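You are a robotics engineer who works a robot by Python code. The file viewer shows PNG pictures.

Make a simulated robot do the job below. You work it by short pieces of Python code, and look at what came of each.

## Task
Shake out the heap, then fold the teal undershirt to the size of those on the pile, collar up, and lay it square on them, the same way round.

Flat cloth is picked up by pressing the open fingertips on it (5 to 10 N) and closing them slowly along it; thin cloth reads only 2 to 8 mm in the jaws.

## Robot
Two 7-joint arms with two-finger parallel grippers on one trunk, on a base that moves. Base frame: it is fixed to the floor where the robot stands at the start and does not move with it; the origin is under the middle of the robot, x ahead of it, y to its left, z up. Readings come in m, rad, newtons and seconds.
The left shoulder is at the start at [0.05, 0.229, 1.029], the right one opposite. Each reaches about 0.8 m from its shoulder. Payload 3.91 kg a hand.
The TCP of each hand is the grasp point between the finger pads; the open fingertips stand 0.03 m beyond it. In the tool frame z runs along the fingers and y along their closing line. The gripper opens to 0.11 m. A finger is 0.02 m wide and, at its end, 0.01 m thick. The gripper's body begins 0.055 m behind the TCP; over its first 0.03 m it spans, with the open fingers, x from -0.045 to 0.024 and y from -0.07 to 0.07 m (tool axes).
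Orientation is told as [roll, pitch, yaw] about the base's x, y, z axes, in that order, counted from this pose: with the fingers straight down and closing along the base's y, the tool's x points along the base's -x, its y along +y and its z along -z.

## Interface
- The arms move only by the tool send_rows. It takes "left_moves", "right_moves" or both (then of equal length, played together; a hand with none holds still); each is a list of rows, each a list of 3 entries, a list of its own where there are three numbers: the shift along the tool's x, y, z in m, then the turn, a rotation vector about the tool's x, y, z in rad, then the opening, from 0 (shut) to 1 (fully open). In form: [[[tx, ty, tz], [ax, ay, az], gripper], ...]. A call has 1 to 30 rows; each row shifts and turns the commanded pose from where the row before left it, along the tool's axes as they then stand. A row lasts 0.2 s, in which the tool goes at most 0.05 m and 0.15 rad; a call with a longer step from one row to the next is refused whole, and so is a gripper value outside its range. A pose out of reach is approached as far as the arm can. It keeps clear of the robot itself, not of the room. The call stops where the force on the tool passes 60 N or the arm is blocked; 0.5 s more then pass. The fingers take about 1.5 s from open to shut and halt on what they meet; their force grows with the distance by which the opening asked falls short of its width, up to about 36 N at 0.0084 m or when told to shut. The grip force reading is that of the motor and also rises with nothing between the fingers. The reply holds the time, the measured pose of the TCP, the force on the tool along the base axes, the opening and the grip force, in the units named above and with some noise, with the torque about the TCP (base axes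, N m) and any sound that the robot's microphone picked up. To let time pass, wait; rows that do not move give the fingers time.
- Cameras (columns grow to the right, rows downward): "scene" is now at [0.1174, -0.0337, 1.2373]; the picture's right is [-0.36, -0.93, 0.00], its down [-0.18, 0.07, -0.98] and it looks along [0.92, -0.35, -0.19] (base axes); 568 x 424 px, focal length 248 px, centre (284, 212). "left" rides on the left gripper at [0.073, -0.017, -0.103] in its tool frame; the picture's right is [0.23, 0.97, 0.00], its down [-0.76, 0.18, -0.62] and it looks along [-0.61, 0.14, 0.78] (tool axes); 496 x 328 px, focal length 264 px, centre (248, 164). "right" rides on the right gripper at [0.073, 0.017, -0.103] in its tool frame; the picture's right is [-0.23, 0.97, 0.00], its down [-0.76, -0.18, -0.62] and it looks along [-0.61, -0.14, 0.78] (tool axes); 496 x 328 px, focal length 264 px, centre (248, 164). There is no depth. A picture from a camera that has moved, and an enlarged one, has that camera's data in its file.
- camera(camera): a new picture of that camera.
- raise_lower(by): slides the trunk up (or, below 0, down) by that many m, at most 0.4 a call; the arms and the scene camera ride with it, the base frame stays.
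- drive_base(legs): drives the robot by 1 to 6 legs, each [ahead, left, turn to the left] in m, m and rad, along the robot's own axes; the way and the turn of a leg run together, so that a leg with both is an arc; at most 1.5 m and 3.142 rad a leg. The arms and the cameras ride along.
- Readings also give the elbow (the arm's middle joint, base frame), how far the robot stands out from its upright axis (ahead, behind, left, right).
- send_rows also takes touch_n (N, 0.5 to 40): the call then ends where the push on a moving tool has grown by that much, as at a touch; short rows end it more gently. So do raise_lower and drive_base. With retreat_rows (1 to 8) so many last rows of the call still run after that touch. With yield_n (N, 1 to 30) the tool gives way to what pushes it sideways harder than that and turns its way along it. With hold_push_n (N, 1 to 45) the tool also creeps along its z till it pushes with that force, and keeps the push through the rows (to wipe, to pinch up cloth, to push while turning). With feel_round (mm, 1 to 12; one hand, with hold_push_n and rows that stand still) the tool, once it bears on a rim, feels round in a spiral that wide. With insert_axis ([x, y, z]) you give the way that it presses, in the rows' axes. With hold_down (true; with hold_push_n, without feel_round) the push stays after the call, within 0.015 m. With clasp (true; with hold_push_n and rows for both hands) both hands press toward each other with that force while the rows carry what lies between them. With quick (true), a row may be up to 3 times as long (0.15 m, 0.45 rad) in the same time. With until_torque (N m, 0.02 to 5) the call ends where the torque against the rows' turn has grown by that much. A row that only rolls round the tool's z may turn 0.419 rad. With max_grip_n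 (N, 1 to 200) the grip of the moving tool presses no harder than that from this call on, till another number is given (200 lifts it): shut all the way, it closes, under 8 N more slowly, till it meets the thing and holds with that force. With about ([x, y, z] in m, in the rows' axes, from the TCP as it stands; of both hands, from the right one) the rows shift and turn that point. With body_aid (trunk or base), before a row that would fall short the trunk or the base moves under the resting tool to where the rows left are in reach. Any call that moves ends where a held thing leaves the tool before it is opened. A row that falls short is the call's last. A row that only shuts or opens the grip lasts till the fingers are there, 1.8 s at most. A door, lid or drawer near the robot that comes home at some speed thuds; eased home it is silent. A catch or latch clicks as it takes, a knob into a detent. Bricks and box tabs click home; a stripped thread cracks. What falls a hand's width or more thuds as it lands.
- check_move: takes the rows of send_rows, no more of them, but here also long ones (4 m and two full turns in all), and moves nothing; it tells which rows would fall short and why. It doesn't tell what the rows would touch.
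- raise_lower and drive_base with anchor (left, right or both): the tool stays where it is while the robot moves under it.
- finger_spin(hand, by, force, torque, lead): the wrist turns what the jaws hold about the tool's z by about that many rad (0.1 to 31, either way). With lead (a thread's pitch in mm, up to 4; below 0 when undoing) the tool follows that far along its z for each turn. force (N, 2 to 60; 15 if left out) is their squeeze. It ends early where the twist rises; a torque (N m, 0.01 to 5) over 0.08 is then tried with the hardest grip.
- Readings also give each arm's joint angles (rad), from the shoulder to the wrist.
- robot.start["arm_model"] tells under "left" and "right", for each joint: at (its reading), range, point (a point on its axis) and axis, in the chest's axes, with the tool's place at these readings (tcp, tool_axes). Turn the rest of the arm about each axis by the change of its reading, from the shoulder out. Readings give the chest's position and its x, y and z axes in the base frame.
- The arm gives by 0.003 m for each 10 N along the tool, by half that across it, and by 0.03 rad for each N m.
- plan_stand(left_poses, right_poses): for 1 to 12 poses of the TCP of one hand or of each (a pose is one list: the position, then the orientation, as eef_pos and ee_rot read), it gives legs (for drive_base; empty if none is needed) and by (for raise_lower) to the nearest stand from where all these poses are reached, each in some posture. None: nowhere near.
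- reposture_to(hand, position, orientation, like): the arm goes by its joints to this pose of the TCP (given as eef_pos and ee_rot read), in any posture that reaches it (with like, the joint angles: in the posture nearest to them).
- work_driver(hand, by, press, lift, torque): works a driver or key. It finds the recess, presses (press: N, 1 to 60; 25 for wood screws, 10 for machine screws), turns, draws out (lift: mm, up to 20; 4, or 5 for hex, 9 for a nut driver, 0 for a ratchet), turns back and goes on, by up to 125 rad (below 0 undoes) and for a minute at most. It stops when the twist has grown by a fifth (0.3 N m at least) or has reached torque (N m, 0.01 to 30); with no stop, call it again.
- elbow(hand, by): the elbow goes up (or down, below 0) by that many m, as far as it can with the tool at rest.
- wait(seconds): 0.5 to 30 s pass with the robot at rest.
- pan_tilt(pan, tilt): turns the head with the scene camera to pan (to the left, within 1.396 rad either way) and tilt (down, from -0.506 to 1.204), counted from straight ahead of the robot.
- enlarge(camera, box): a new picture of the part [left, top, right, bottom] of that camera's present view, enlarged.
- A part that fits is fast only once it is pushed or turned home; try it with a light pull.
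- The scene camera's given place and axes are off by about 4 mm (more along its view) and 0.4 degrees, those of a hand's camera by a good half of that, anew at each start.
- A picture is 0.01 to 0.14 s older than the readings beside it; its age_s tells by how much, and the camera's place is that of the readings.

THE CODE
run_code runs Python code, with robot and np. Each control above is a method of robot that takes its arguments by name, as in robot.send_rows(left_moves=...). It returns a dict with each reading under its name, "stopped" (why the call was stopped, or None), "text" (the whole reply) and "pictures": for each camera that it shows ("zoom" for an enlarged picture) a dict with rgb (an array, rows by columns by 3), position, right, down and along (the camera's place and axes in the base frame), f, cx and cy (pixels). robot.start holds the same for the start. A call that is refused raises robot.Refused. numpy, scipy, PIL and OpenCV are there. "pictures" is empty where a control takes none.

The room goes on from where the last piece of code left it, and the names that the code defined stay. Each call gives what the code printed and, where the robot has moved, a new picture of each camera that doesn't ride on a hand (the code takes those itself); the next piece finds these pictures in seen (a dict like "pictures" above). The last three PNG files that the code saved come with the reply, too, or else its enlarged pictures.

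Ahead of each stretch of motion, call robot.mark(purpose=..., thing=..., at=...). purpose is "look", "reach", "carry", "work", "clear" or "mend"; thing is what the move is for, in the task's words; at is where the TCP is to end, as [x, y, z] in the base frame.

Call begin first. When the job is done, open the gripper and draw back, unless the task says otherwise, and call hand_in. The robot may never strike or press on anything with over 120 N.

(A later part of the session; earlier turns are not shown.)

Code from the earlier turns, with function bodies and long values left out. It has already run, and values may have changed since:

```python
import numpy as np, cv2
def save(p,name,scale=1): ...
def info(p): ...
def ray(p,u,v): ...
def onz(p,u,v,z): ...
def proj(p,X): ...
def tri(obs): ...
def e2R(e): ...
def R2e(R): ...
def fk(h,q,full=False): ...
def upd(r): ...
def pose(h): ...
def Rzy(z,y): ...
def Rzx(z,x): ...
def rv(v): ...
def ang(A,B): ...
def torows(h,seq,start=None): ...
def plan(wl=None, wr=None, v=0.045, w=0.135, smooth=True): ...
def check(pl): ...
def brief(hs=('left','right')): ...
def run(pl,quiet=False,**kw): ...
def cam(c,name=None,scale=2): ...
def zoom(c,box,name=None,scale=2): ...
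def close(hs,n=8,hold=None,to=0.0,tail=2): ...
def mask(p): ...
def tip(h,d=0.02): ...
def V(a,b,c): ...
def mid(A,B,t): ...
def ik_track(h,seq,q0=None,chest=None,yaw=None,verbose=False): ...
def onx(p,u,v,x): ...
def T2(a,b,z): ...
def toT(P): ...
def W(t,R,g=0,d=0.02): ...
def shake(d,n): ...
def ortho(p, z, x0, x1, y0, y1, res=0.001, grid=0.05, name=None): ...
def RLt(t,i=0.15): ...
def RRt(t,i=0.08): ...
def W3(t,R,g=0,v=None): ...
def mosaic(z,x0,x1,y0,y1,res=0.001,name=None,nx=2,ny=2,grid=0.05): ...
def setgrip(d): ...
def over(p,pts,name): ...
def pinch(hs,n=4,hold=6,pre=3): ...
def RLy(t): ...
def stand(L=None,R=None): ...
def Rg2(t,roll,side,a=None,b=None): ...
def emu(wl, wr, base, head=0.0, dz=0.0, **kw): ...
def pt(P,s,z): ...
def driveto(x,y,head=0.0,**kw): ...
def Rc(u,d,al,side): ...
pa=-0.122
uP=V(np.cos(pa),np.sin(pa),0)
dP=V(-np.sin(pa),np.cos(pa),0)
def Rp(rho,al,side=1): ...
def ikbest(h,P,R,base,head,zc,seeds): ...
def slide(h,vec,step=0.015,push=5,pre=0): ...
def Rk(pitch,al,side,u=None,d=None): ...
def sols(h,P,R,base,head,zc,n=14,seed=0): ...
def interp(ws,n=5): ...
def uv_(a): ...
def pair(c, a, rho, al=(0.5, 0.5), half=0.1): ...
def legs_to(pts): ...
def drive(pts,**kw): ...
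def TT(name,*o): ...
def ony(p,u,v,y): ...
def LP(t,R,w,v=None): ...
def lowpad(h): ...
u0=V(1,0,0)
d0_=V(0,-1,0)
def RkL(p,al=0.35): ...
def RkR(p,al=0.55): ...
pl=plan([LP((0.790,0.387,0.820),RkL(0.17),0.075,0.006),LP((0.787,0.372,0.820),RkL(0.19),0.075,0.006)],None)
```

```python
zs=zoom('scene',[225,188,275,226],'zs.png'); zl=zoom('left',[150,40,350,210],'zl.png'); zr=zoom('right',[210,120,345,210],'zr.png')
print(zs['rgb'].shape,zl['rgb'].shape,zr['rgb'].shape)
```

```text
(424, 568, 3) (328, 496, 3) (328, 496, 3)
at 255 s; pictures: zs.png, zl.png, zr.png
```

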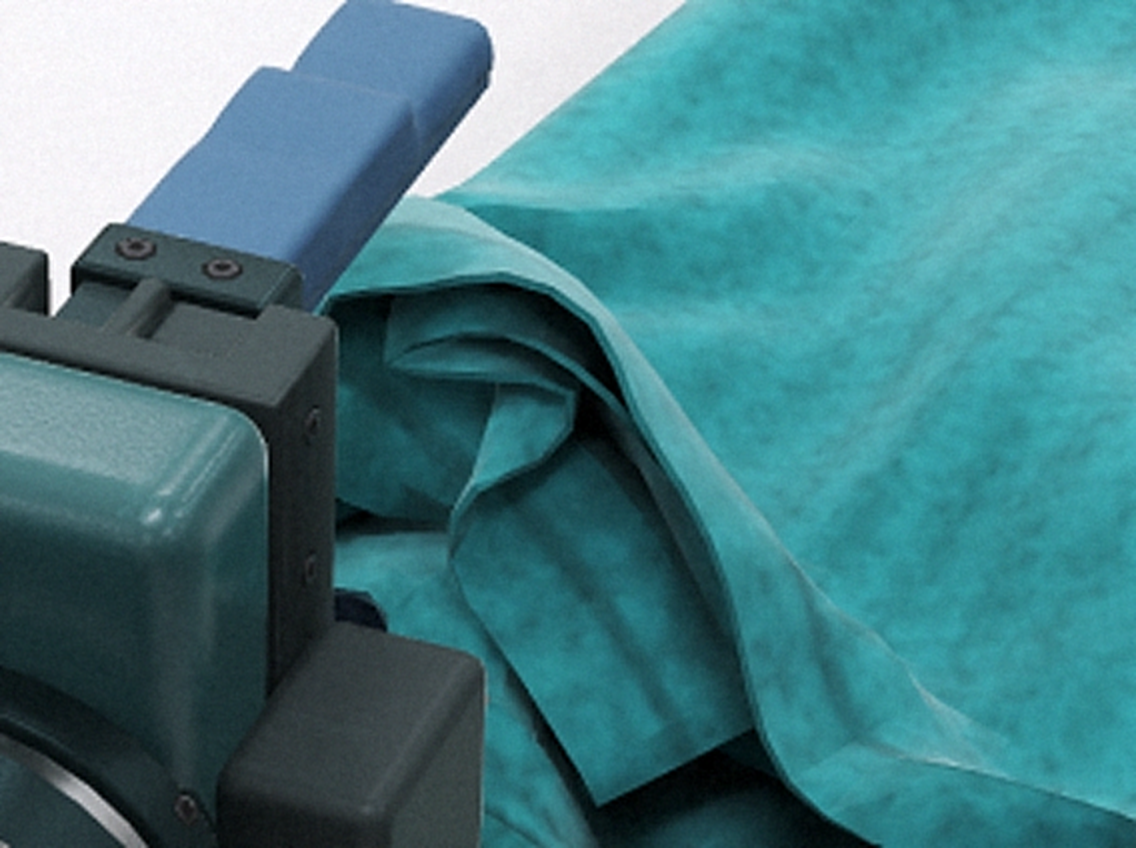

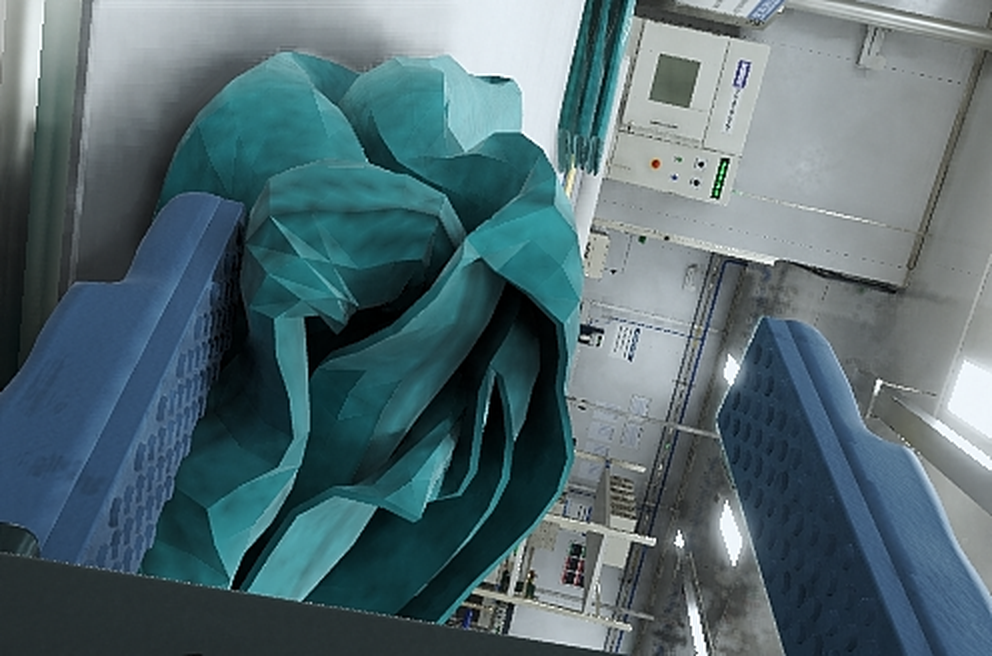

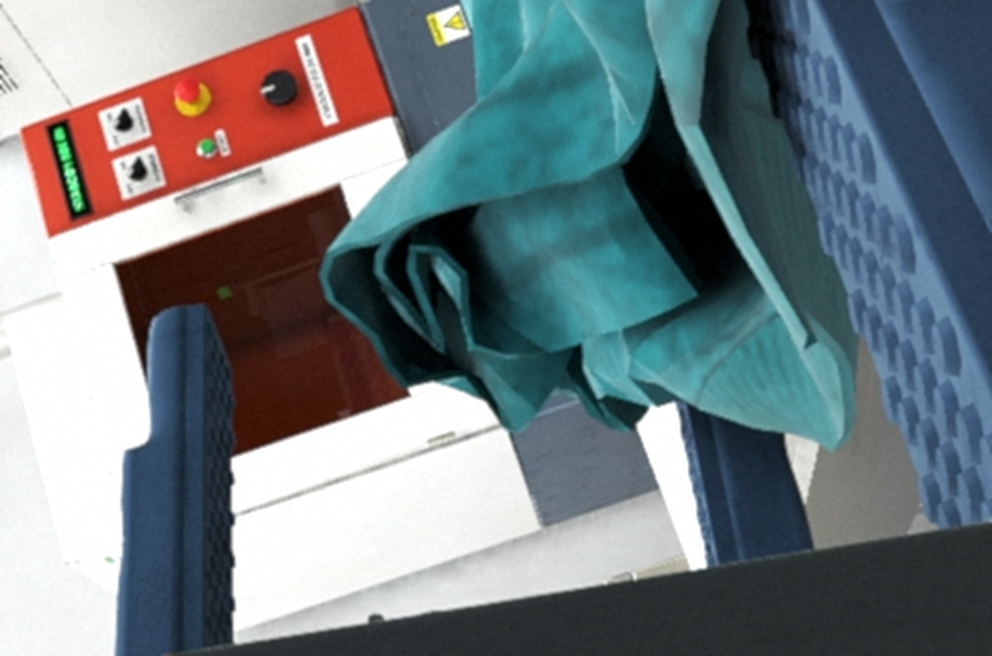

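```python
P,R=pose('left')
def tool(t,h='left'):
    P,R=pose(h);return (R.T@(T2(*t)-P)).round(3)
for nm,o in [('hemtop',[(zs,495,275),(zl,570,465),(zr,328,290)]),('hemtop2',[(zs,495,275),(zl,570,465)]),('hemside',[(zs,335,297),(zl,560,325)]),('hemside_r',[(zs,335,297),(zr,400,385)]),('inner',[(zs,390,365),(zl,490,372),(zr,440,350)]),('flapcorner',[(zs,597,805),(zr,697,295)]),('flapv',[(zs,575,400),(zl,420,518)]),('flapv2',[(zs,452,550),(zl,325,490)]),('hemcorner',[(zl,470,245),(zr,515,430)])]:
    t=TT(nm,*o);print('   tool',tool(t))
```

```text
hemtop [0.769 0.364 0.873] [[17.2, -2.3], [-3.5, -6.8], [-0.4, 13.0]]
   tool [-0.017  0.015  0.023]
hemtop2 [0.769 0.37  0.875] [[1.4, 2.9], [2.4, -1.5]]
   tool [-0.014  0.016  0.017]
hemside [0.79  0.379 0.869] [[0.5, 1.0], [0.9, -0.6]]
   tool [0.008 0.008 0.017]
hemside_r [0.794 0.373 0.865] [[6.6, -5.8], [4.5, 5.0]]
   tool [0.009 0.005 0.024]
inner [0.781 0.375 0.859] [[12.7, -2.7], [-4.7, -5.7], [-1.4, 9.6]]
   tool [-0.002 -0.001  0.02 ]
flapcorner [0.736 0.394 0.818] [[5.8, -5.9], [5.5, 5.5]]
   tool [-0.041 -0.045 -0.006]
flapv [0.757 0.37  0.857] [[3.6, 10.7], [8.6, -4.7]]
   tool [-0.027 -0.002  0.016]
flapv2 [0.763 0.39  0.844] [[0.7, 3.1], [2.8, -1.5]]
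   tool [-0.015 -0.018  0.002]
hemcorner [0.798 0.384 0.852] [[-11.1, -2.7], [-8.0, 1.6]]
   tool [ 0.016 -0.009  0.018]
at 255 s; pictures: none, as the robot has not moved
```

```python
zs2=zoom('scene',[268,214,328,259],'zs2.png'); zr2=zoom('right',[215,0,400,122],'zr2.png')
o,d=ray(zr,840/2,445/2)
for s in (0.2,0.22,0.24,0.26,0.28): 
    t=toT(o+d*s);print(t.round(3),tool(t))
```

```text
[0.66  0.437 0.821] [-0.098 -0.05  -0.072]
[0.679 0.432 0.817] [-0.081 -0.052 -0.061]
[0.698 0.428 0.814] [-0.065 -0.055 -0.049]
[0.718 0.423 0.811] [-0.049 -0.057 -0.038]
[0.737 0.419 0.808] [-0.032 -0.059 -0.027]
at 255 s; pictures: zs2.png, zr2.png
```

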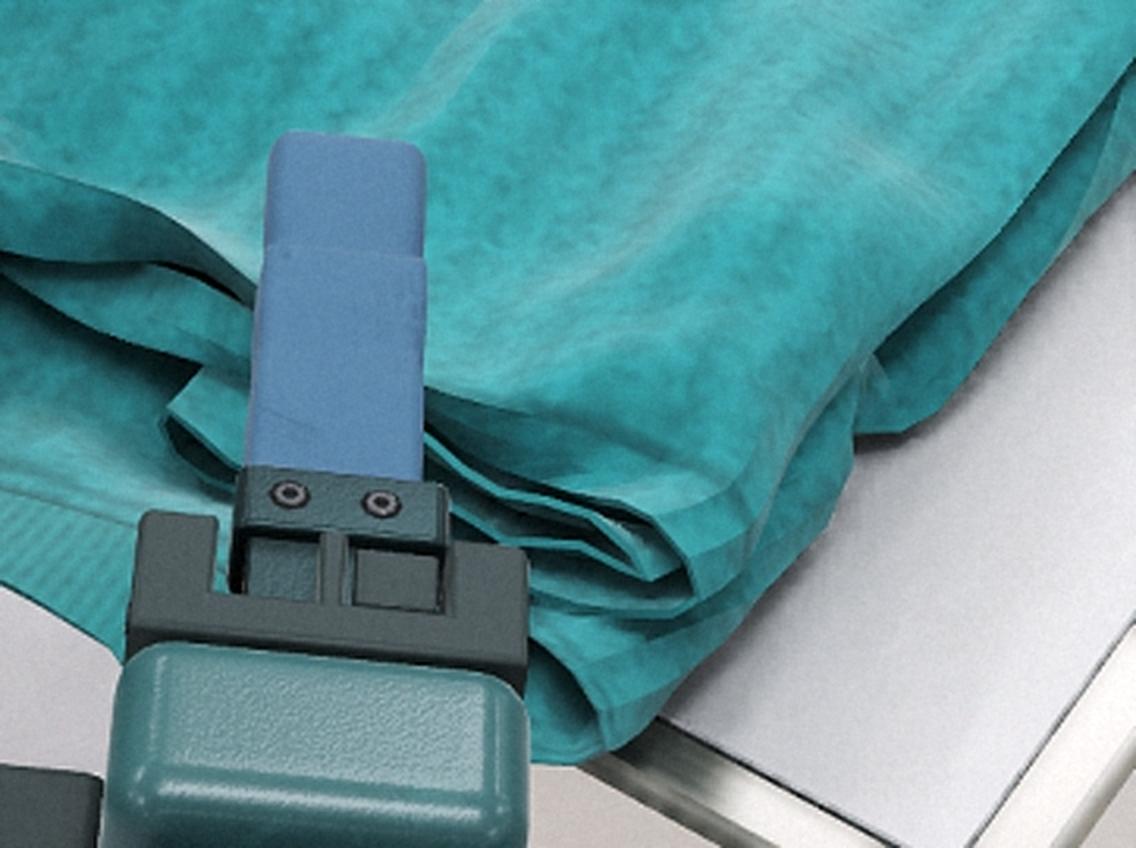

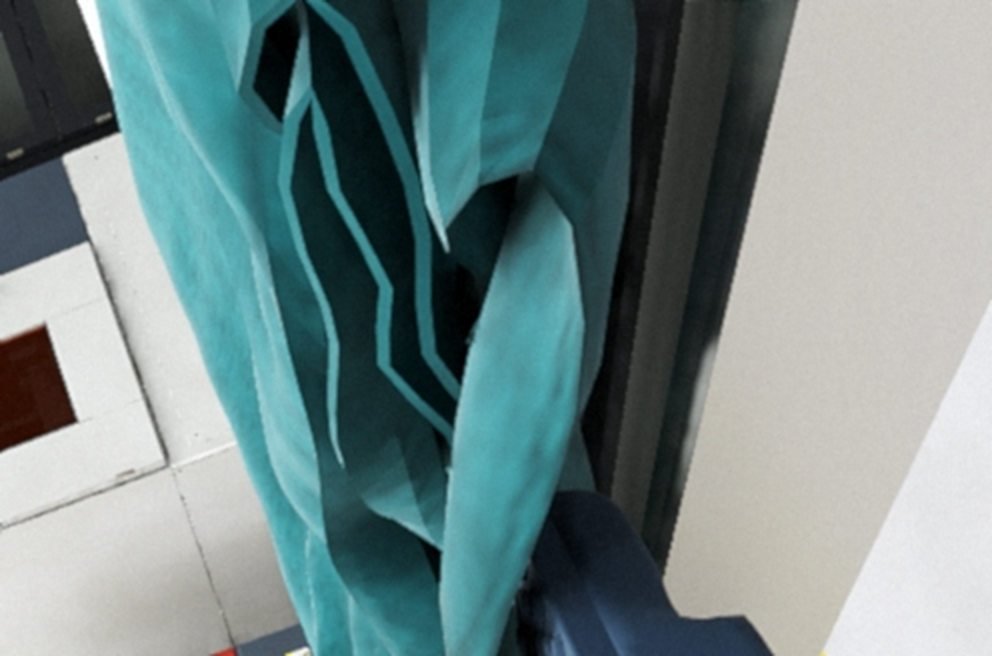

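```python
for nm,o in [('apex',[(zs2,650,578),(zr2,310,95)]),('v1',[(zs2,590,520),(zr2,285,190)]),('v2',[(zs2,580,545),(zr2,330,190)]),('v3',[(zs2,510,540),(zr2,385,290)]),('v4',[(zs2,490,500),(zr2,332,330)]),('outer',[(zs2,660,520),(zr2,245,85)]),('outer2',[(zs2,693,590),(zr2,305,0)]),('sh',[(zs2,605,755),(zr2,555,200)]),('sh2',[(zs2,597,700),(zr2,515,178)])]:
    t=TT(nm,*o);print('   tool',tool(t,'right'))
```

```text
apex [0.562 0.383 0.832] [[11.1, -3.0], [9.2, 18.6]]
   tool [0.045 0.023 0.031]
v1 [0.573 0.381 0.834] [[11.6, -3.7], [9.5, 17.4]]
   tool [0.037 0.02  0.039]
v2 [0.574 0.383 0.83 ] [[11.9, -4.0], [9.9, 17.9]]
   tool [0.036 0.024 0.039]
v3 [0.585 0.385 0.827] [[9.3, -4.1], [8.1, 13.0]]
   tool [0.025 0.028 0.042]
v4 [0.589 0.385 0.832] [[9.7, -4.3], [8.3, 13.0]]
   tool [0.022 0.022 0.044]
outer [0.564 0.377 0.836] [[11.3, -2.7], [8.9, 18.3]]
   tool [0.046 0.018 0.038]
outer2 [0.556 0.381 0.831] [[12.5, -2.6], [9.9, 22.6]]
   tool [0.052 0.024 0.031]
sh [0.556 0.406 0.819] [[6.1, -2.9], [6.8, 11.1]]
   tool [0.04  0.039 0.011]
sh2 [0.562 0.398 0.819] [[7.7, -3.3], [7.7, 13.2]]
   tool [0.039 0.038 0.021]
at 255 s; pictures: none, as the robot has not moved
```

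```python
pl=plan([LP((0.786,0.370,0.819),RkL(0.35),0.075,0.012),LP((0.786,0.368,0.818),RkL(0.5),0.068,0.012)],None,w=0.06)
print(len(pl['left']),check(pl)['text'])
if 'every row' in check(pl)['text']:
    robot.mark(purpose='reach',thing='teal undershirt (far shoulder corner, all layers)',at=[float(x) for x in pl['left'][-1][0]])
    r=run(pl)
    print(lowpad('left'))
zs=zoom('scene',[222,183,282,228],'zs.png'); zl=zoom('left',[150,40,350,210],'zl.png'); zr=zoom('right',[210,120,345,210],'zr.png')
```

```text
6 rows: every row is in reach
6 every row is in reach
6 rows: every row is in reach
["left joints allow a turn about the tool's z of: [3.665, -4.712]"]
left [0.788, 0.349, 0.861] z [0.31, -0.84, -0.45] y [-0.02, -0.48, 0.88] F [0.0, 0.3, -0.2] w 0.0675 0.0 q [1.23, 0.44, -1.84, 1.22, -0.06, -0.58, 0.0] el [0.79, 0.77, 1.09]
t 256.5 stop None chest [0.323, 0.8474, 1.1922] base [0.3257, 0.8443, -0.997]
[0.7865 0.3674 0.8177]
at 257 s; pictures: scene, zs.png, zl.png, zr.png
```

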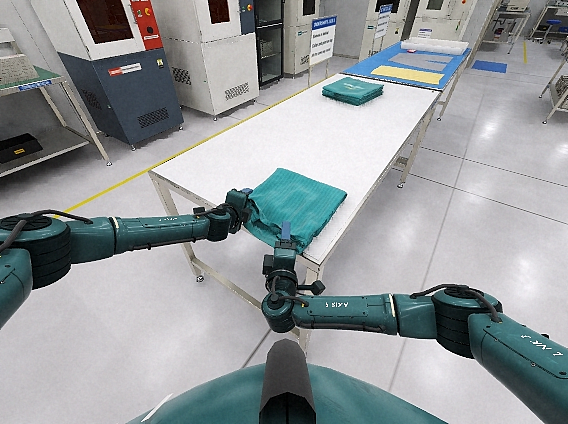

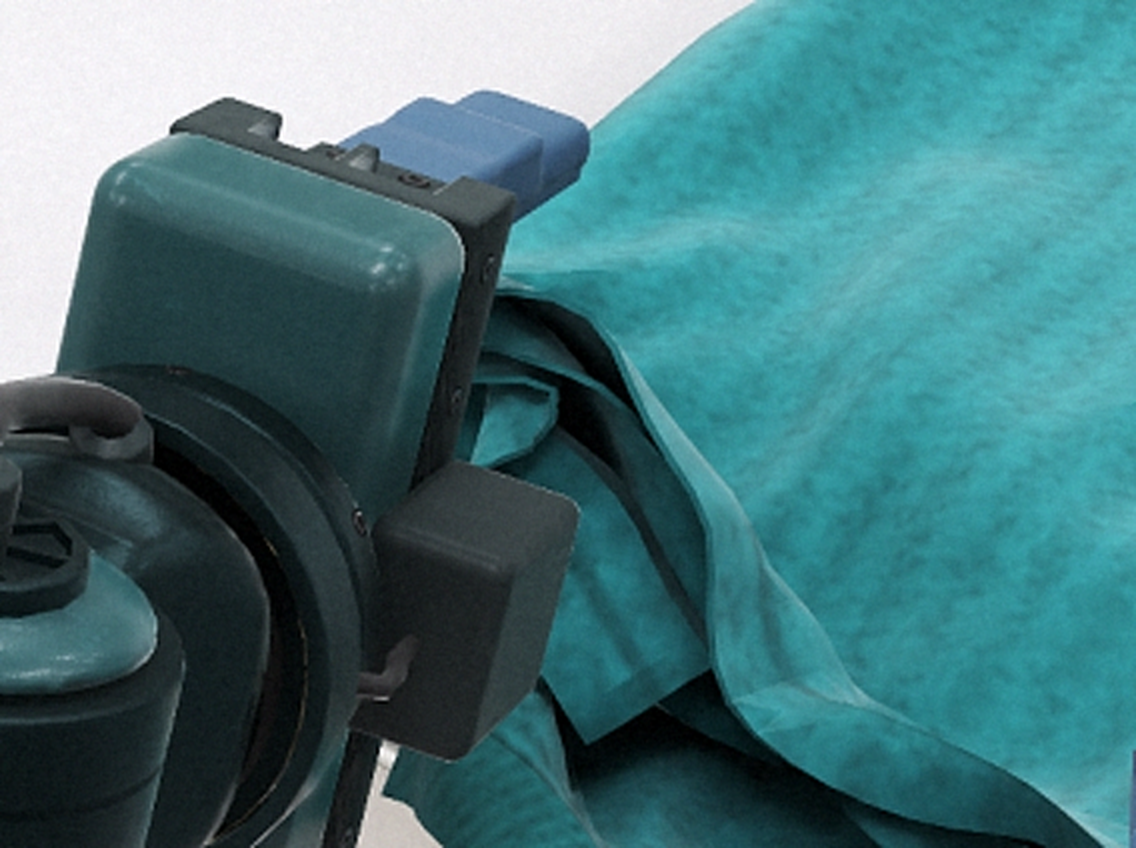

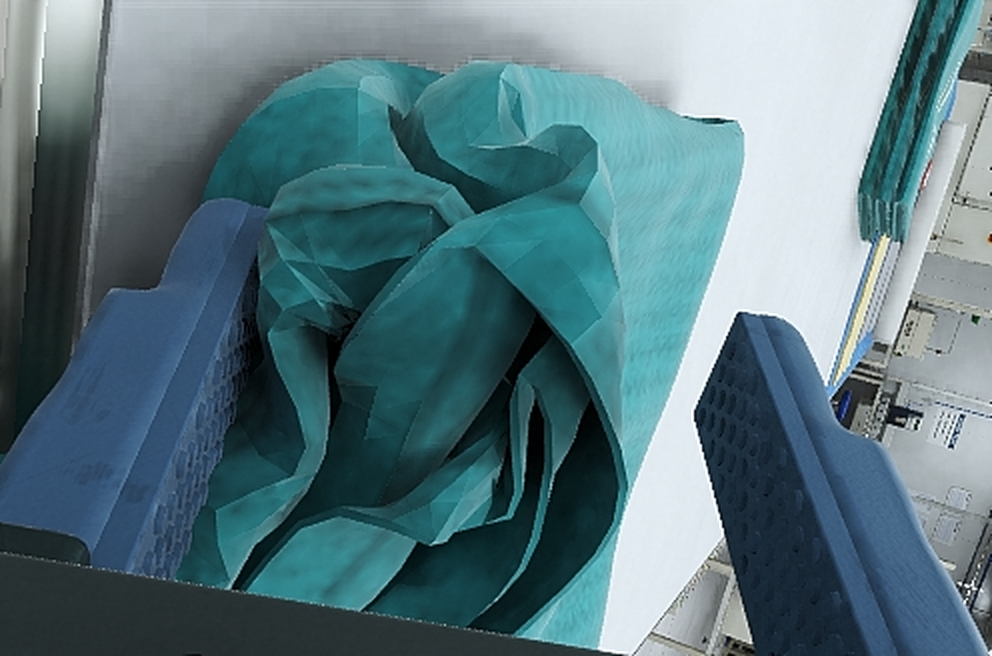

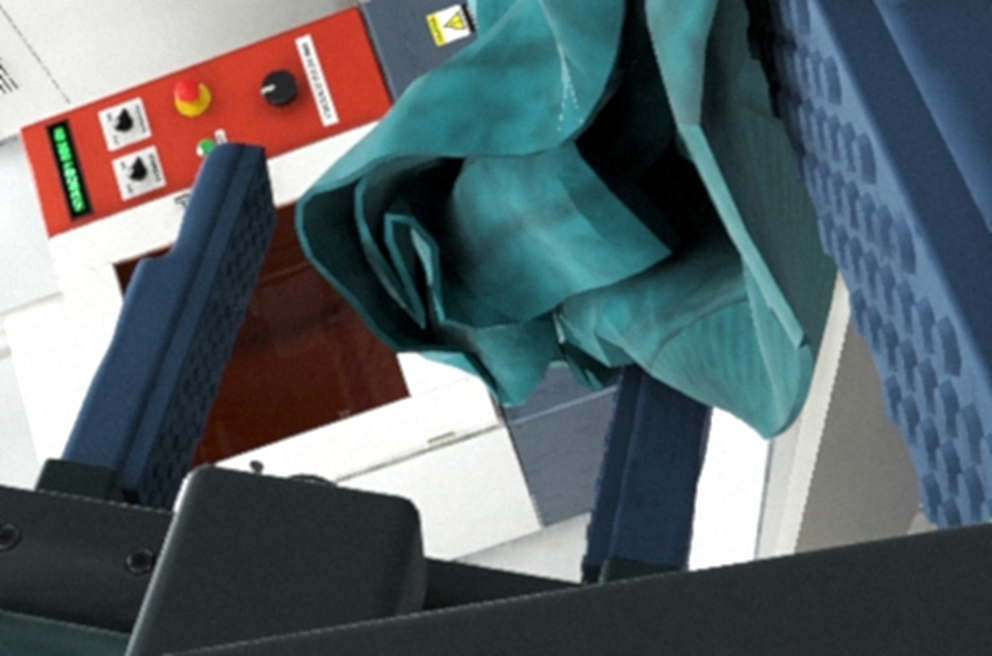

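```python
for nm,o in [('flapv',[(zs,555,390),(zl,440,540)]),('flapv_r',[(zl,440,540),(zr,418,222)]),('hemtop',[(zl,627,495),(zr,298,215)]),('hemtop_s',[(zs,520,293),(zl,627,495)]),('hemtop_b',[(zl,618,440),(zr,303,250)]),('inner',[(zl,520,378),(zr,425,325)]),('hemcorner',[(zl,470,243),(zr,505,403)]),('hemside',[(zl,545,315),(zr,397,350)]),('flapcorner',[(zs,588,743),(zr,670,255)]),('collartip',[(zs,386,795),(zr,768,437)])]:
    t=TT(nm,*o);print('   tool',tool(t))
# where rays of the hand camera cross the plane of the fingers
P,R=pose('left')
for nm,uv in [('shoulder',(325,450)),('shoulder2',(325,335)),('shoulder3',(300,500)),('flap',(335,375)),('hem',(590,380)),('hem2',(545,315))]:
    o,d=ray(zl,uv[0]/2,uv[1]/2);ot=R.T@(o-P);dt=R.T@d
    print(nm,[(ot+dt*(x-ot[0])/dt[0]).round(3).tolist() for x in (0.01,0,-0.01)])
```

```text
flapv [0.758 0.364 0.857] [[1.3, 15.9], [17.3, -4.7]]
   tool [-0.021  0.003  0.005]
flapv_r [0.753 0.36  0.852] [[4.5, 1.7], [4.5, 0.2]]
   tool [-0.028  0.     0.009]
hemtop [0.765 0.346 0.873] [[-0.9, -0.4], [-0.8, 0.1]]
   tool [-0.017  0.025  0.015]
hemtop_s [0.769 0.358 0.876] [[-0.2, -1.0], [-1.0, 0.4]]
   tool [-0.01   0.022  0.005]
hemtop_b [0.773 0.349 0.872] [[5.8, 2.5], [5.2, -0.4]]
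   tool [-0.009  0.023  0.016]
inner [0.782 0.366 0.859] [[-2.3, -0.9], [-1.9, -0.0]]
   tool [0.002 0.003 0.011]
hemcorner [0.798 0.378 0.851] [[-9.2, -3.2], [-6.5, -0.7]]
   tool [ 0.02  -0.009  0.01 ]
hemside [0.791 0.366 0.863] [[6.1, 2.4], [4.8, 0.1]]
   tool [0.011 0.006 0.012]
flapcorner [0.735 0.387 0.82 ] [[4.9, -4.7], [5.1, 5.2]]
   tool [-0.042 -0.041 -0.005]
collartip [0.759 0.41  0.813] [[2.7, -3.2], [3.2, 3.0]]
   tool [-0.014 -0.058 -0.013]
shoulder [[0.01, -0.019, -0.022], [0.0, -0.019, -0.01], [-0.01, -0.02, 0.003]]
shoulder2 [[0.01, -0.022, -0.001], [0.0, -0.022, 0.015], [-0.01, -0.023, 0.031]]
shoulder3 [[0.01, -0.02, -0.03], [0.0, -0.021, -0.019], [-0.01, -0.021, -0.007]]
flap [[0.01, -0.02, -0.009], [0.0, -0.02, 0.006], [-0.01, -0.02, 0.021]]
hem [[0.01, 0.01, 0.001], [0.0, 0.015, 0.017], [-0.01, 0.019, 0.034]]
hem2 [[0.01, 0.005, 0.014], [0.0, 0.009, 0.033], [-0.01, 0.012, 0.052]]
at 257 s; pictures: none, as the robot has not moved
```

```python
n=8;Rl=RkL(0.5)
seq=[]
for w_ in list(np.linspace(0.068,0.0,n+1)[1:])+[0,0]:
    e=LP((0.786,0.368,0.818+0.004*(1-w_/0.068)),Rl,w_);seq.append((e[0],e[1],max(0.0,e[2])))
pl={'left':seq};print(check(pl)['text'])
robot.mark(purpose='reach',thing='teal undershirt (far shoulder corner, all layers)',at=[float(x) for x in seq[-1][0]])
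r=run(pl);print(lowpad('left'))
zs=zoom('scene',[215,160,365,272],'zs.png'); zl=zoom('left',[150,40,350,210],'zl.png'); zr=zoom('right',[210,120,345,210],'zr.png')
```

```text
10 rows: every row is in reach
every row is in reach
['left_mean force: [0.12, -0.02, -0.15]', 'right_mean force: [1.44, 0.65, 0.98]', "left joints allow a turn about the tool's z of: [3.665, -4.363]"]
left [0.789, 0.366, 0.836] z [0.31, -0.84, -0.45] y [-0.01, -0.48, 0.88] F [0.4, 0.0, -0.1] w 0.0093 36.0 q [1.17, 0.46, -1.84, 1.23, -0.16, -0.58, 0.08] el [0.79, 0.78, 1.08]
t 258.8 stop None chest [0.323, 0.8474, 1.192] base [0.3257, 0.8443, -0.997]
[0.786  0.3706 0.8185]
at 259 s; pictures: scene, zs.png, zl.png, zr.png
```

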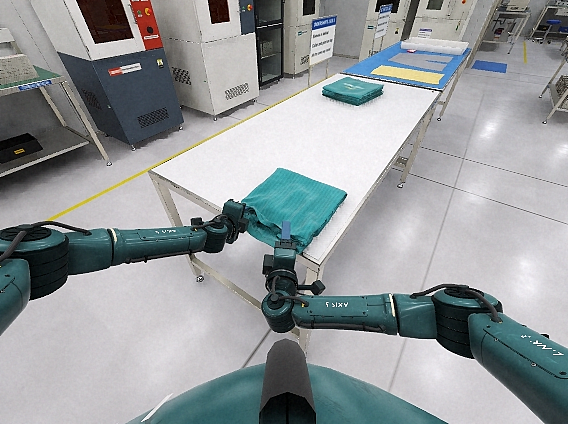

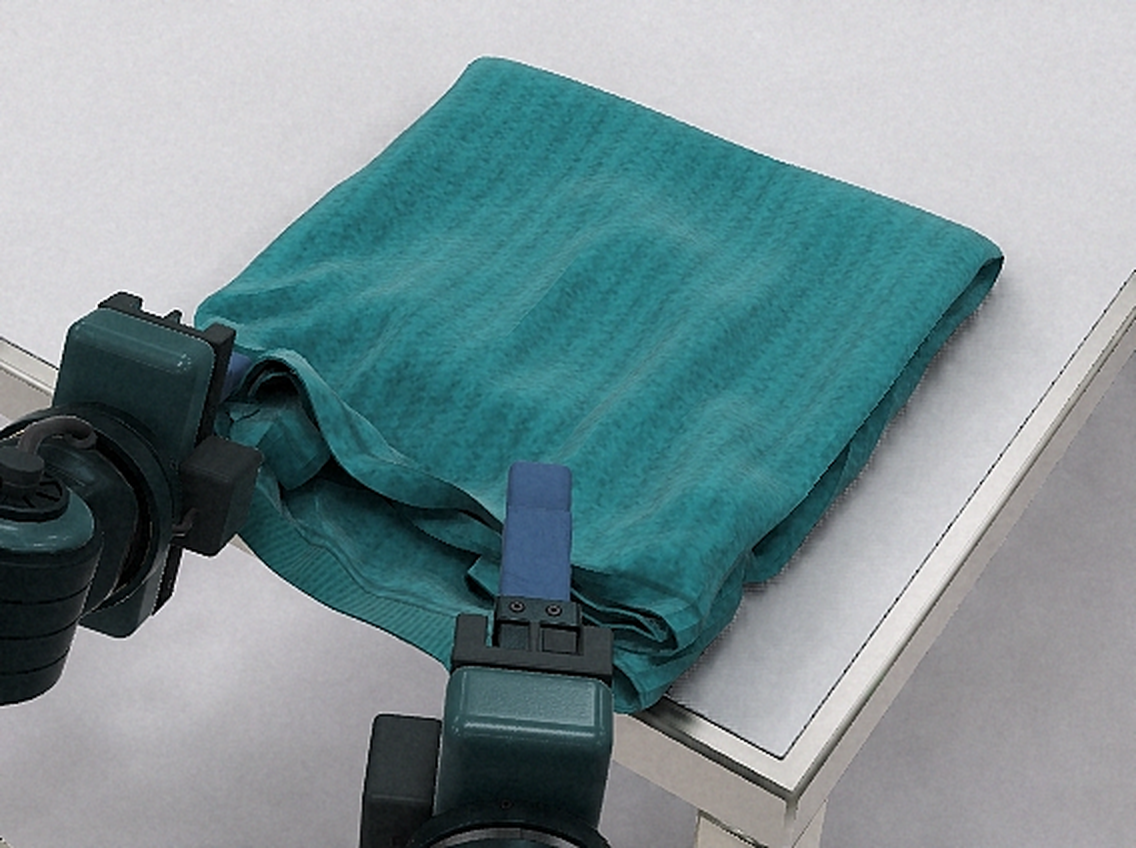

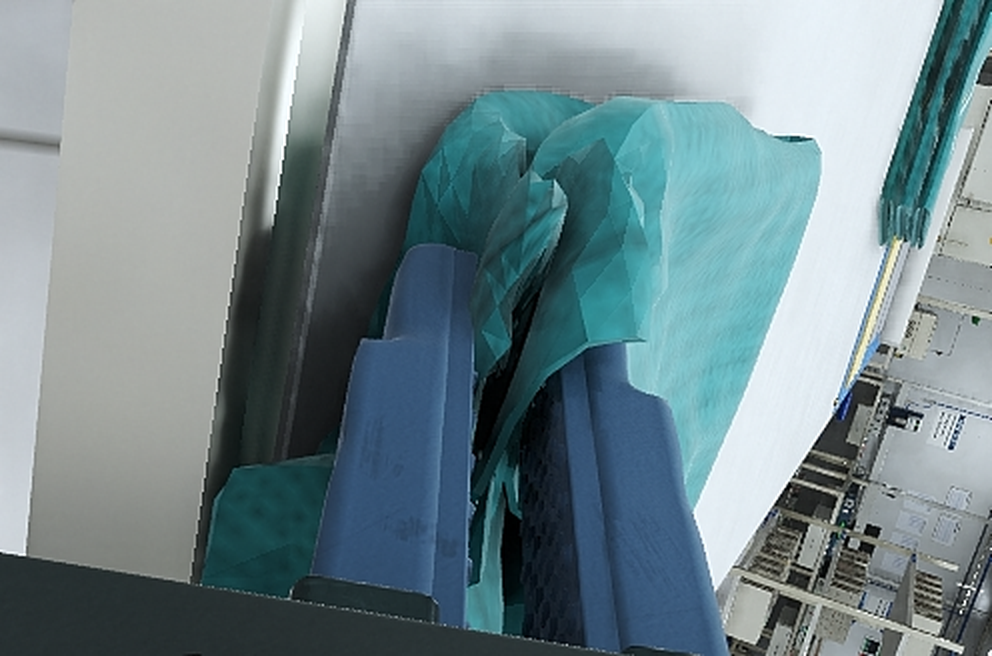

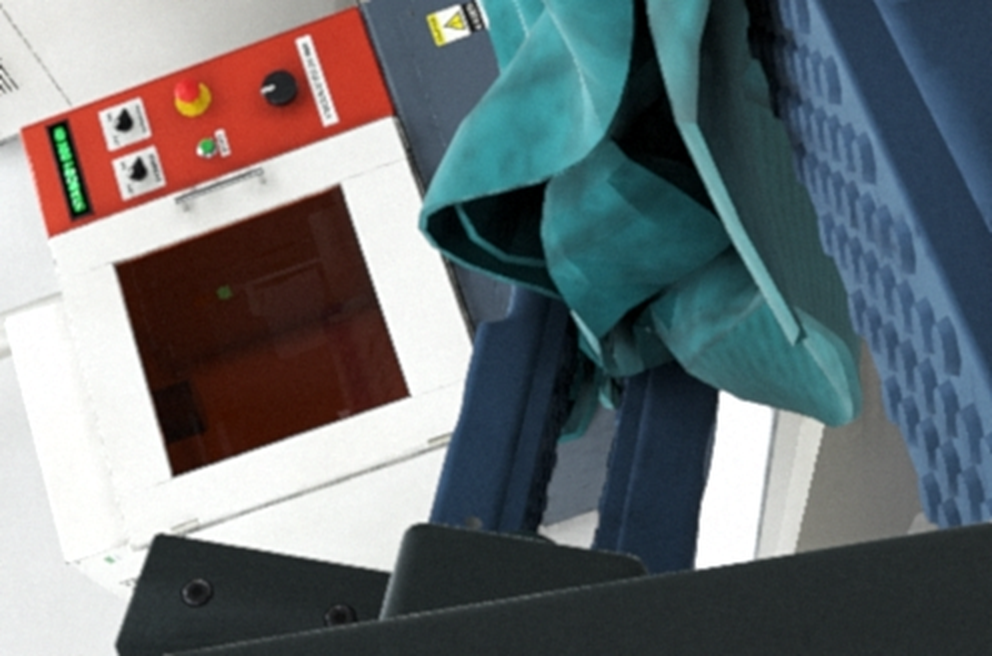

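```python
wl=[W3((0.790,0.390,0.825),RkL(0.35),0,0.012),W3((0.803,0.415,0.824),RkL(0.27),0,0.012),W3((0.816,0.437,0.824),RkL(0.22),0,0.012)]
wr=[LP((0.603,0.417,0.775),RkR(0.12),0.10,0.02),LP((0.610,0.417,0.762),RkR(0.10),0.11,0.02),LP((0.615,0.415,0.762),RkR(0.10),0.11,0.02)]
pl=plan(wl,wr,w=0.06);t=check(pl)['text'];print(len(pl['left']),t)
if 'every row' in t:
    robot.mark(purpose='work',thing='teal undershirt (draw its open end over the table edge to get a finger under the near corner)',at=[float(x) for x in pl['left'][-1][0]])
    r=run(pl);print(lowpad('left'),lowpad('right'))
zs=zoom('scene',[205,160,355,272],'zs.png'); pr_=cam('right','r.png'); m=mosaic(0.815,0.5,0.92,0.08,0.55,0.0005,'m.png')
```

```text
9 rows: every row is in reach
9 every row is in reach
["left joints allow a turn about the tool's z of: [4.014, -5.585]", "right joints allow a turn about the tool's z of: [2.793, -4.014]"]
left [0.821, 0.436, 0.83] z [0.31, -0.93, -0.21] y [-0.01, -0.22, 0.97] F [-0.3, -0.3, -0.4] w 0.0093 36.0 q [0.9, 0.68, -1.61, 1.34, -0.92, -0.61, 0.59] el [0.8, 0.86, 1.03]
right [0.614, 0.414, 0.82] z [0.5, -0.86, -0.09] y [0.01, 0.11, -0.99] F [1.2, 0.9, 1.1] w 0.1098 0.1 q [0.75, 0.11, -1.69, 1.26, -0.74, -1.39, 0.44] el [0.26, 0.5, 0.96]
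t 261.1 stop None chest [0.323, 0.8474, 1.192] base [0.3257, 0.8443, -0.997]
[0.8159 0.4375 0.8195] [0.6154 0.4154 0.7622]
at 261 s; pictures: scene, zs.png, r.png, m.png
```

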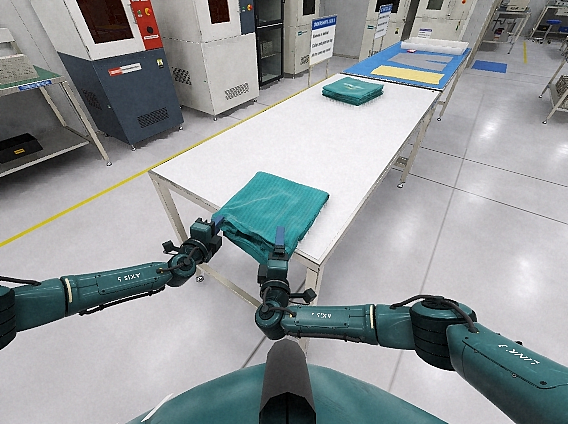

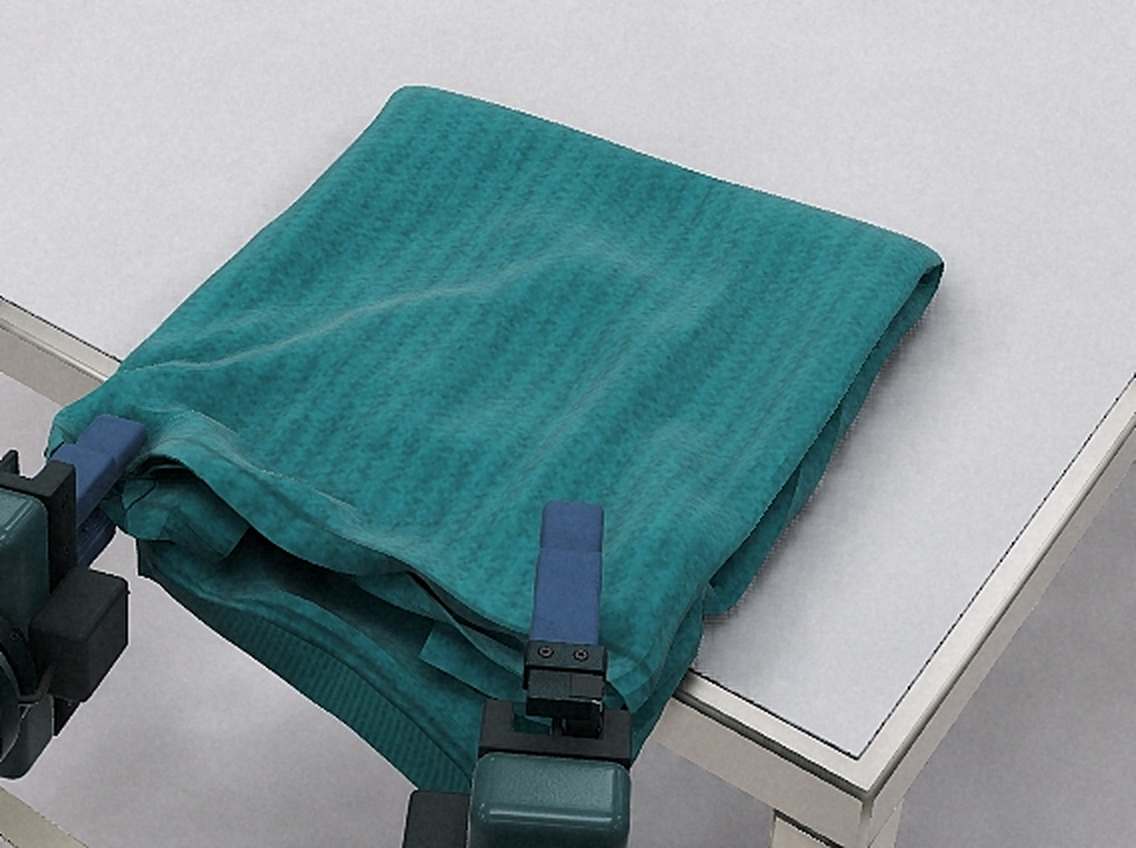

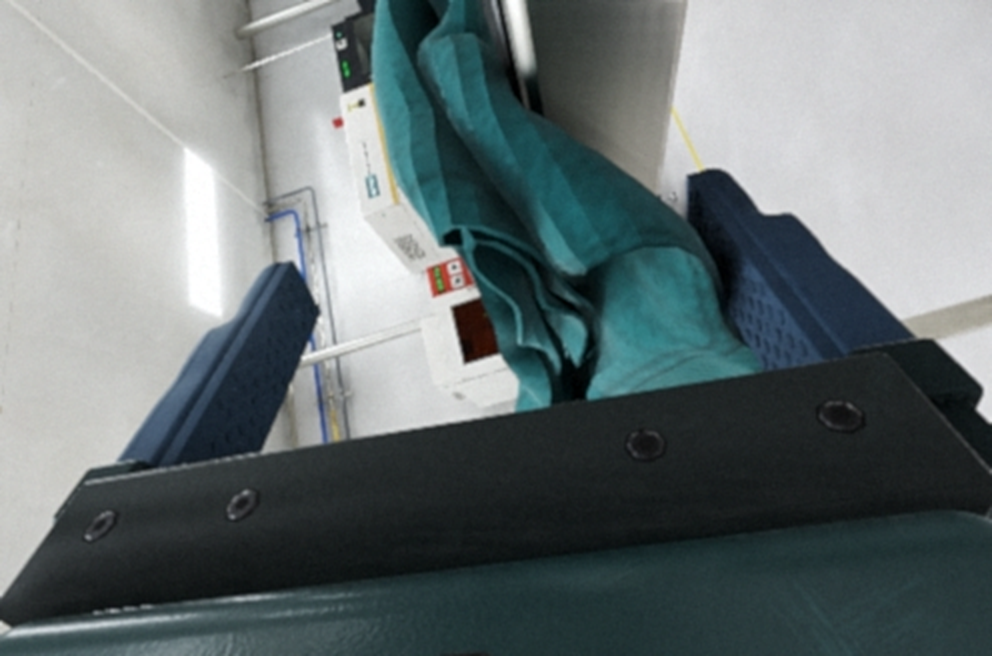

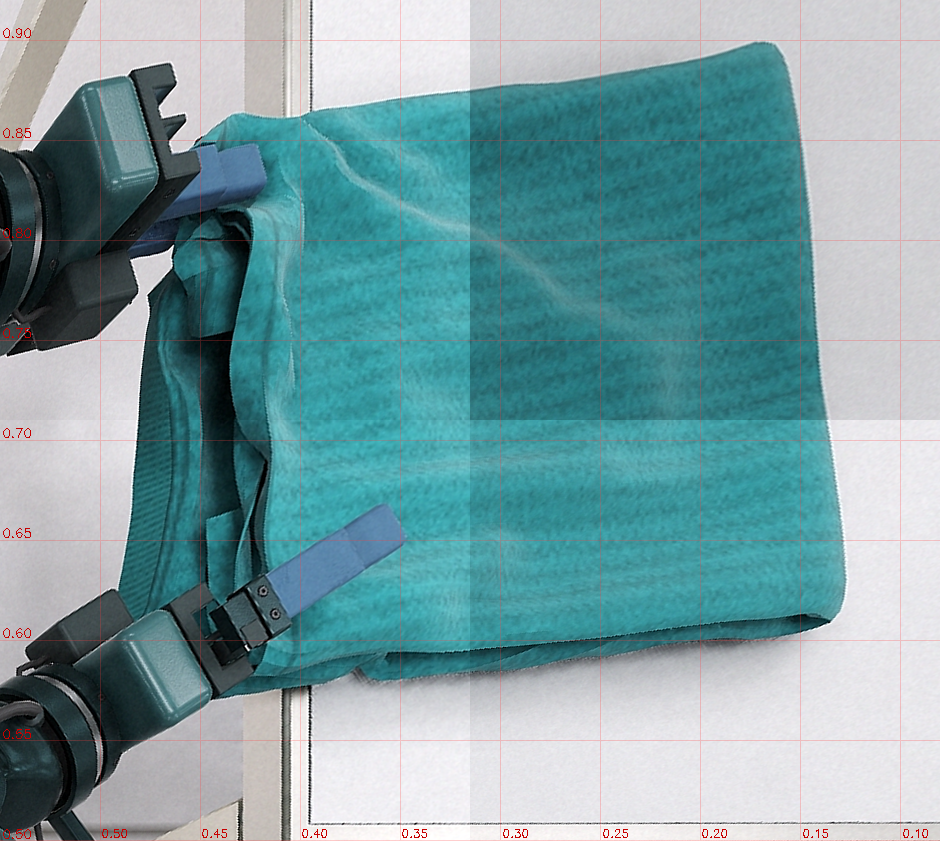

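```python
zs2=zoom('scene',[250,215,320,267],'zs2.png'); zr2=zoom('right',[200,70,400,202],'zr2.png'); pl_=cam('left','l.png')
P,R=pose('right')
for nm,uv in [('hemcorner',(445,240)),('shcorner',(580,272)),('seam',(690,250)),('low',(722,290)),('end',(760,365))]:
    o,d=ray(pr_,uv[0]/2,uv[1]/2);ot=R.T@(o-P);dt=R.T@d
    print(nm,[toT(o+d*(x-ot[0])/dt[0]).round(3).tolist() for x in (0.025,0.01,0,-0.01)])
```

```text
hemcorner [[0.573, 0.43, 0.824], [0.601, 0.412, 0.829], [0.62, 0.4, 0.832], [0.638, 0.389, 0.835]]
shcorner [[0.562, 0.45, 0.801], [0.587, 0.438, 0.799], [0.604, 0.431, 0.798], [0.62, 0.423, 0.797]]
seam [[0.563, 0.451, 0.784], [0.587, 0.441, 0.776], [0.604, 0.433, 0.771], [0.62, 0.426, 0.766]]
low [[0.557, 0.461, 0.784], [0.579, 0.454, 0.776], [0.595, 0.448, 0.771], [0.61, 0.443, 0.766]]
end [[0.548, 0.474, 0.786], [0.569, 0.471, 0.779], [0.582, 0.468, 0.774], [0.596, 0.466, 0.77]]
at 261 s; pictures: zs2.png, zr2.png, l.png
```

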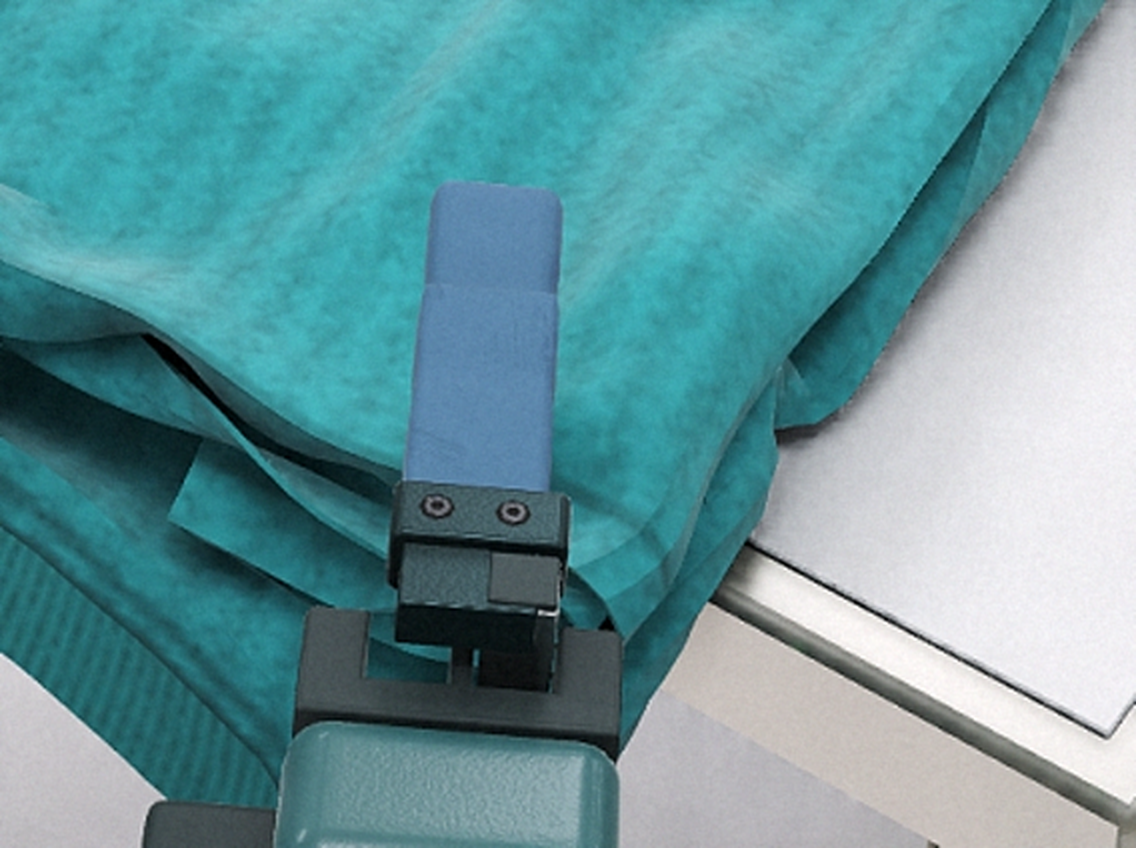

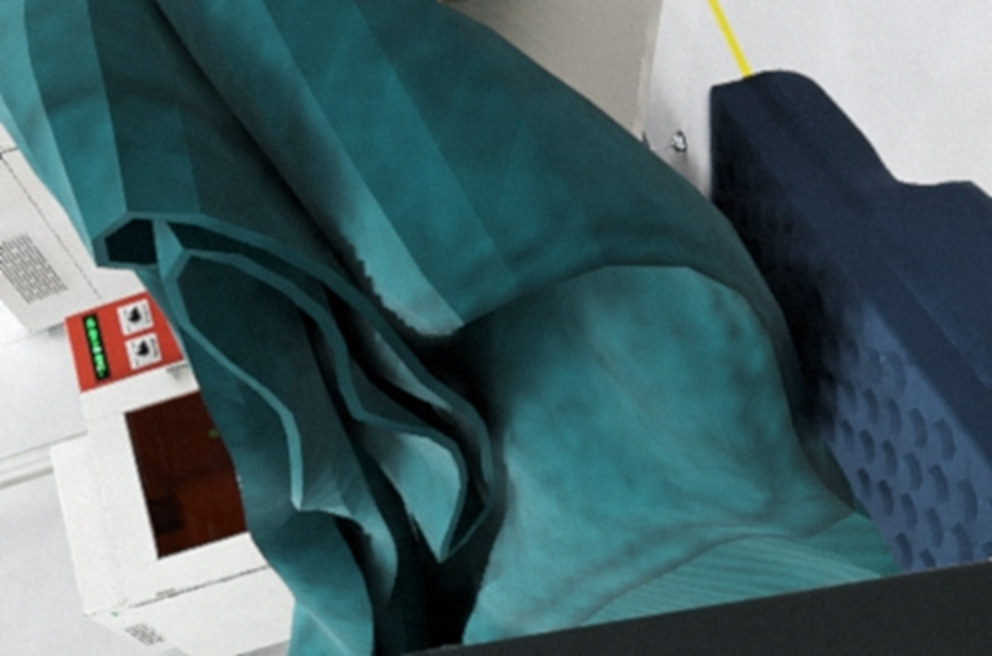

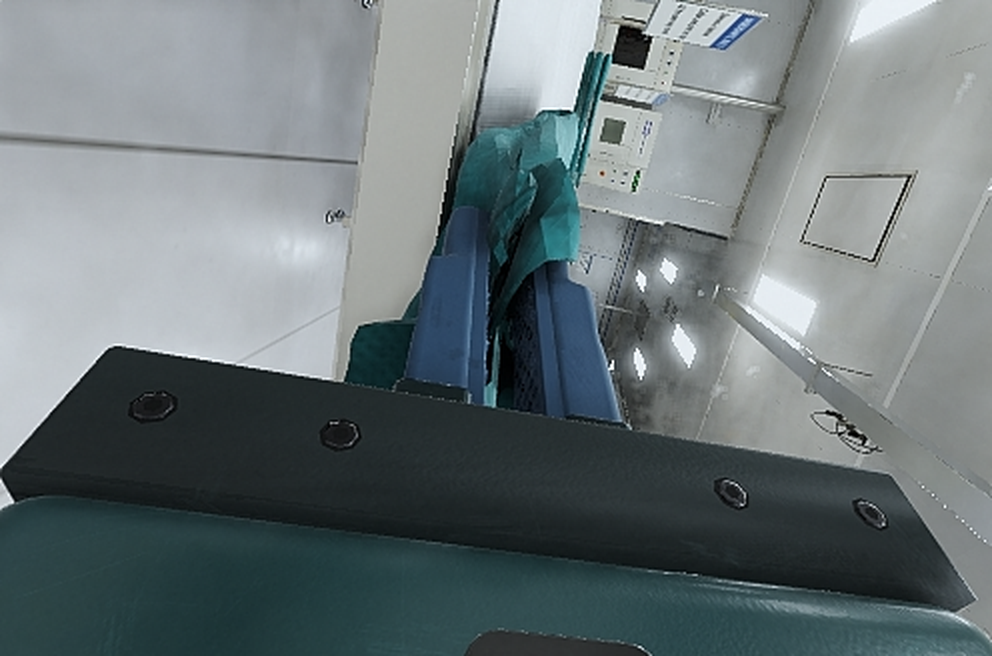

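```python
wl=[W3((0.820,0.443,0.826),RkL(0.22),0,0.012),W3((0.822,0.446,0.828),RkL(0.22),0,0.012),W3((0.822,0.446,0.830),RkL(0.22),0,0.012)]
wr=[LP((0.618,0.411,0.775),RkR(0.05),0.105,0.010),LP((0.620,0.411,0.803),RkR(0.05),0.09,0.010),LP((0.622,0.403,0.820),RkR(0.12),0.08,0.010)]
pl=plan(wl,wr,w=0.06);t=check(pl)['text'];print(len(pl['left']),t)
if 'every row' in t:
    robot.mark(purpose='reach',thing='teal undershirt (near shoulder corner, all layers)',at=[float(x) for x in pl['right'][-1][0]])
    r=run(pl,touch_n=7);print(lowpad('left'),lowpad('right'))
zs2=zoom('scene',[250,212,320,264],'zs2.png'); zr2=zoom('right',[200,60,400,192],'zr2.png');zs=zoom('scene',[205,160,355,272],'zs.png')
```

```text
6 rows: every row is in reach
6 every row is in reach
["left joints allow a turn about the tool's z of: [4.014, -5.585]", "right joints allow a turn about the tool's z of: [2.967, -4.014]"]
left [0.827, 0.446, 0.836] z [0.31, -0.93, -0.21] y [-0.01, -0.22, 0.97] F [-0.1, -0.4, -0.5] w 0.0093 35.8 q [0.9, 0.72, -1.6, 1.38, -0.92, -0.61, 0.59] el [0.81, 0.87, 1.04]
right [0.62, 0.403, 0.863] z [0.5, -0.86, -0.1] y [0.01, 0.11, -0.99] F [1.6, 1.0, 0.9] w 0.0798 0.1 q [0.82, 0.15, -1.65, 1.38, -0.67, -1.4, 0.34] el [0.26, 0.48, 0.98]
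t 263.8 stop None chest [0.323, 0.8474, 1.1925] base [0.3257, 0.8443, -0.997]
[0.8219 0.447  0.8251] [0.6219 0.4034 0.8204]
at 264 s; pictures: scene, zs2.png, zr2.png, zs.png
```

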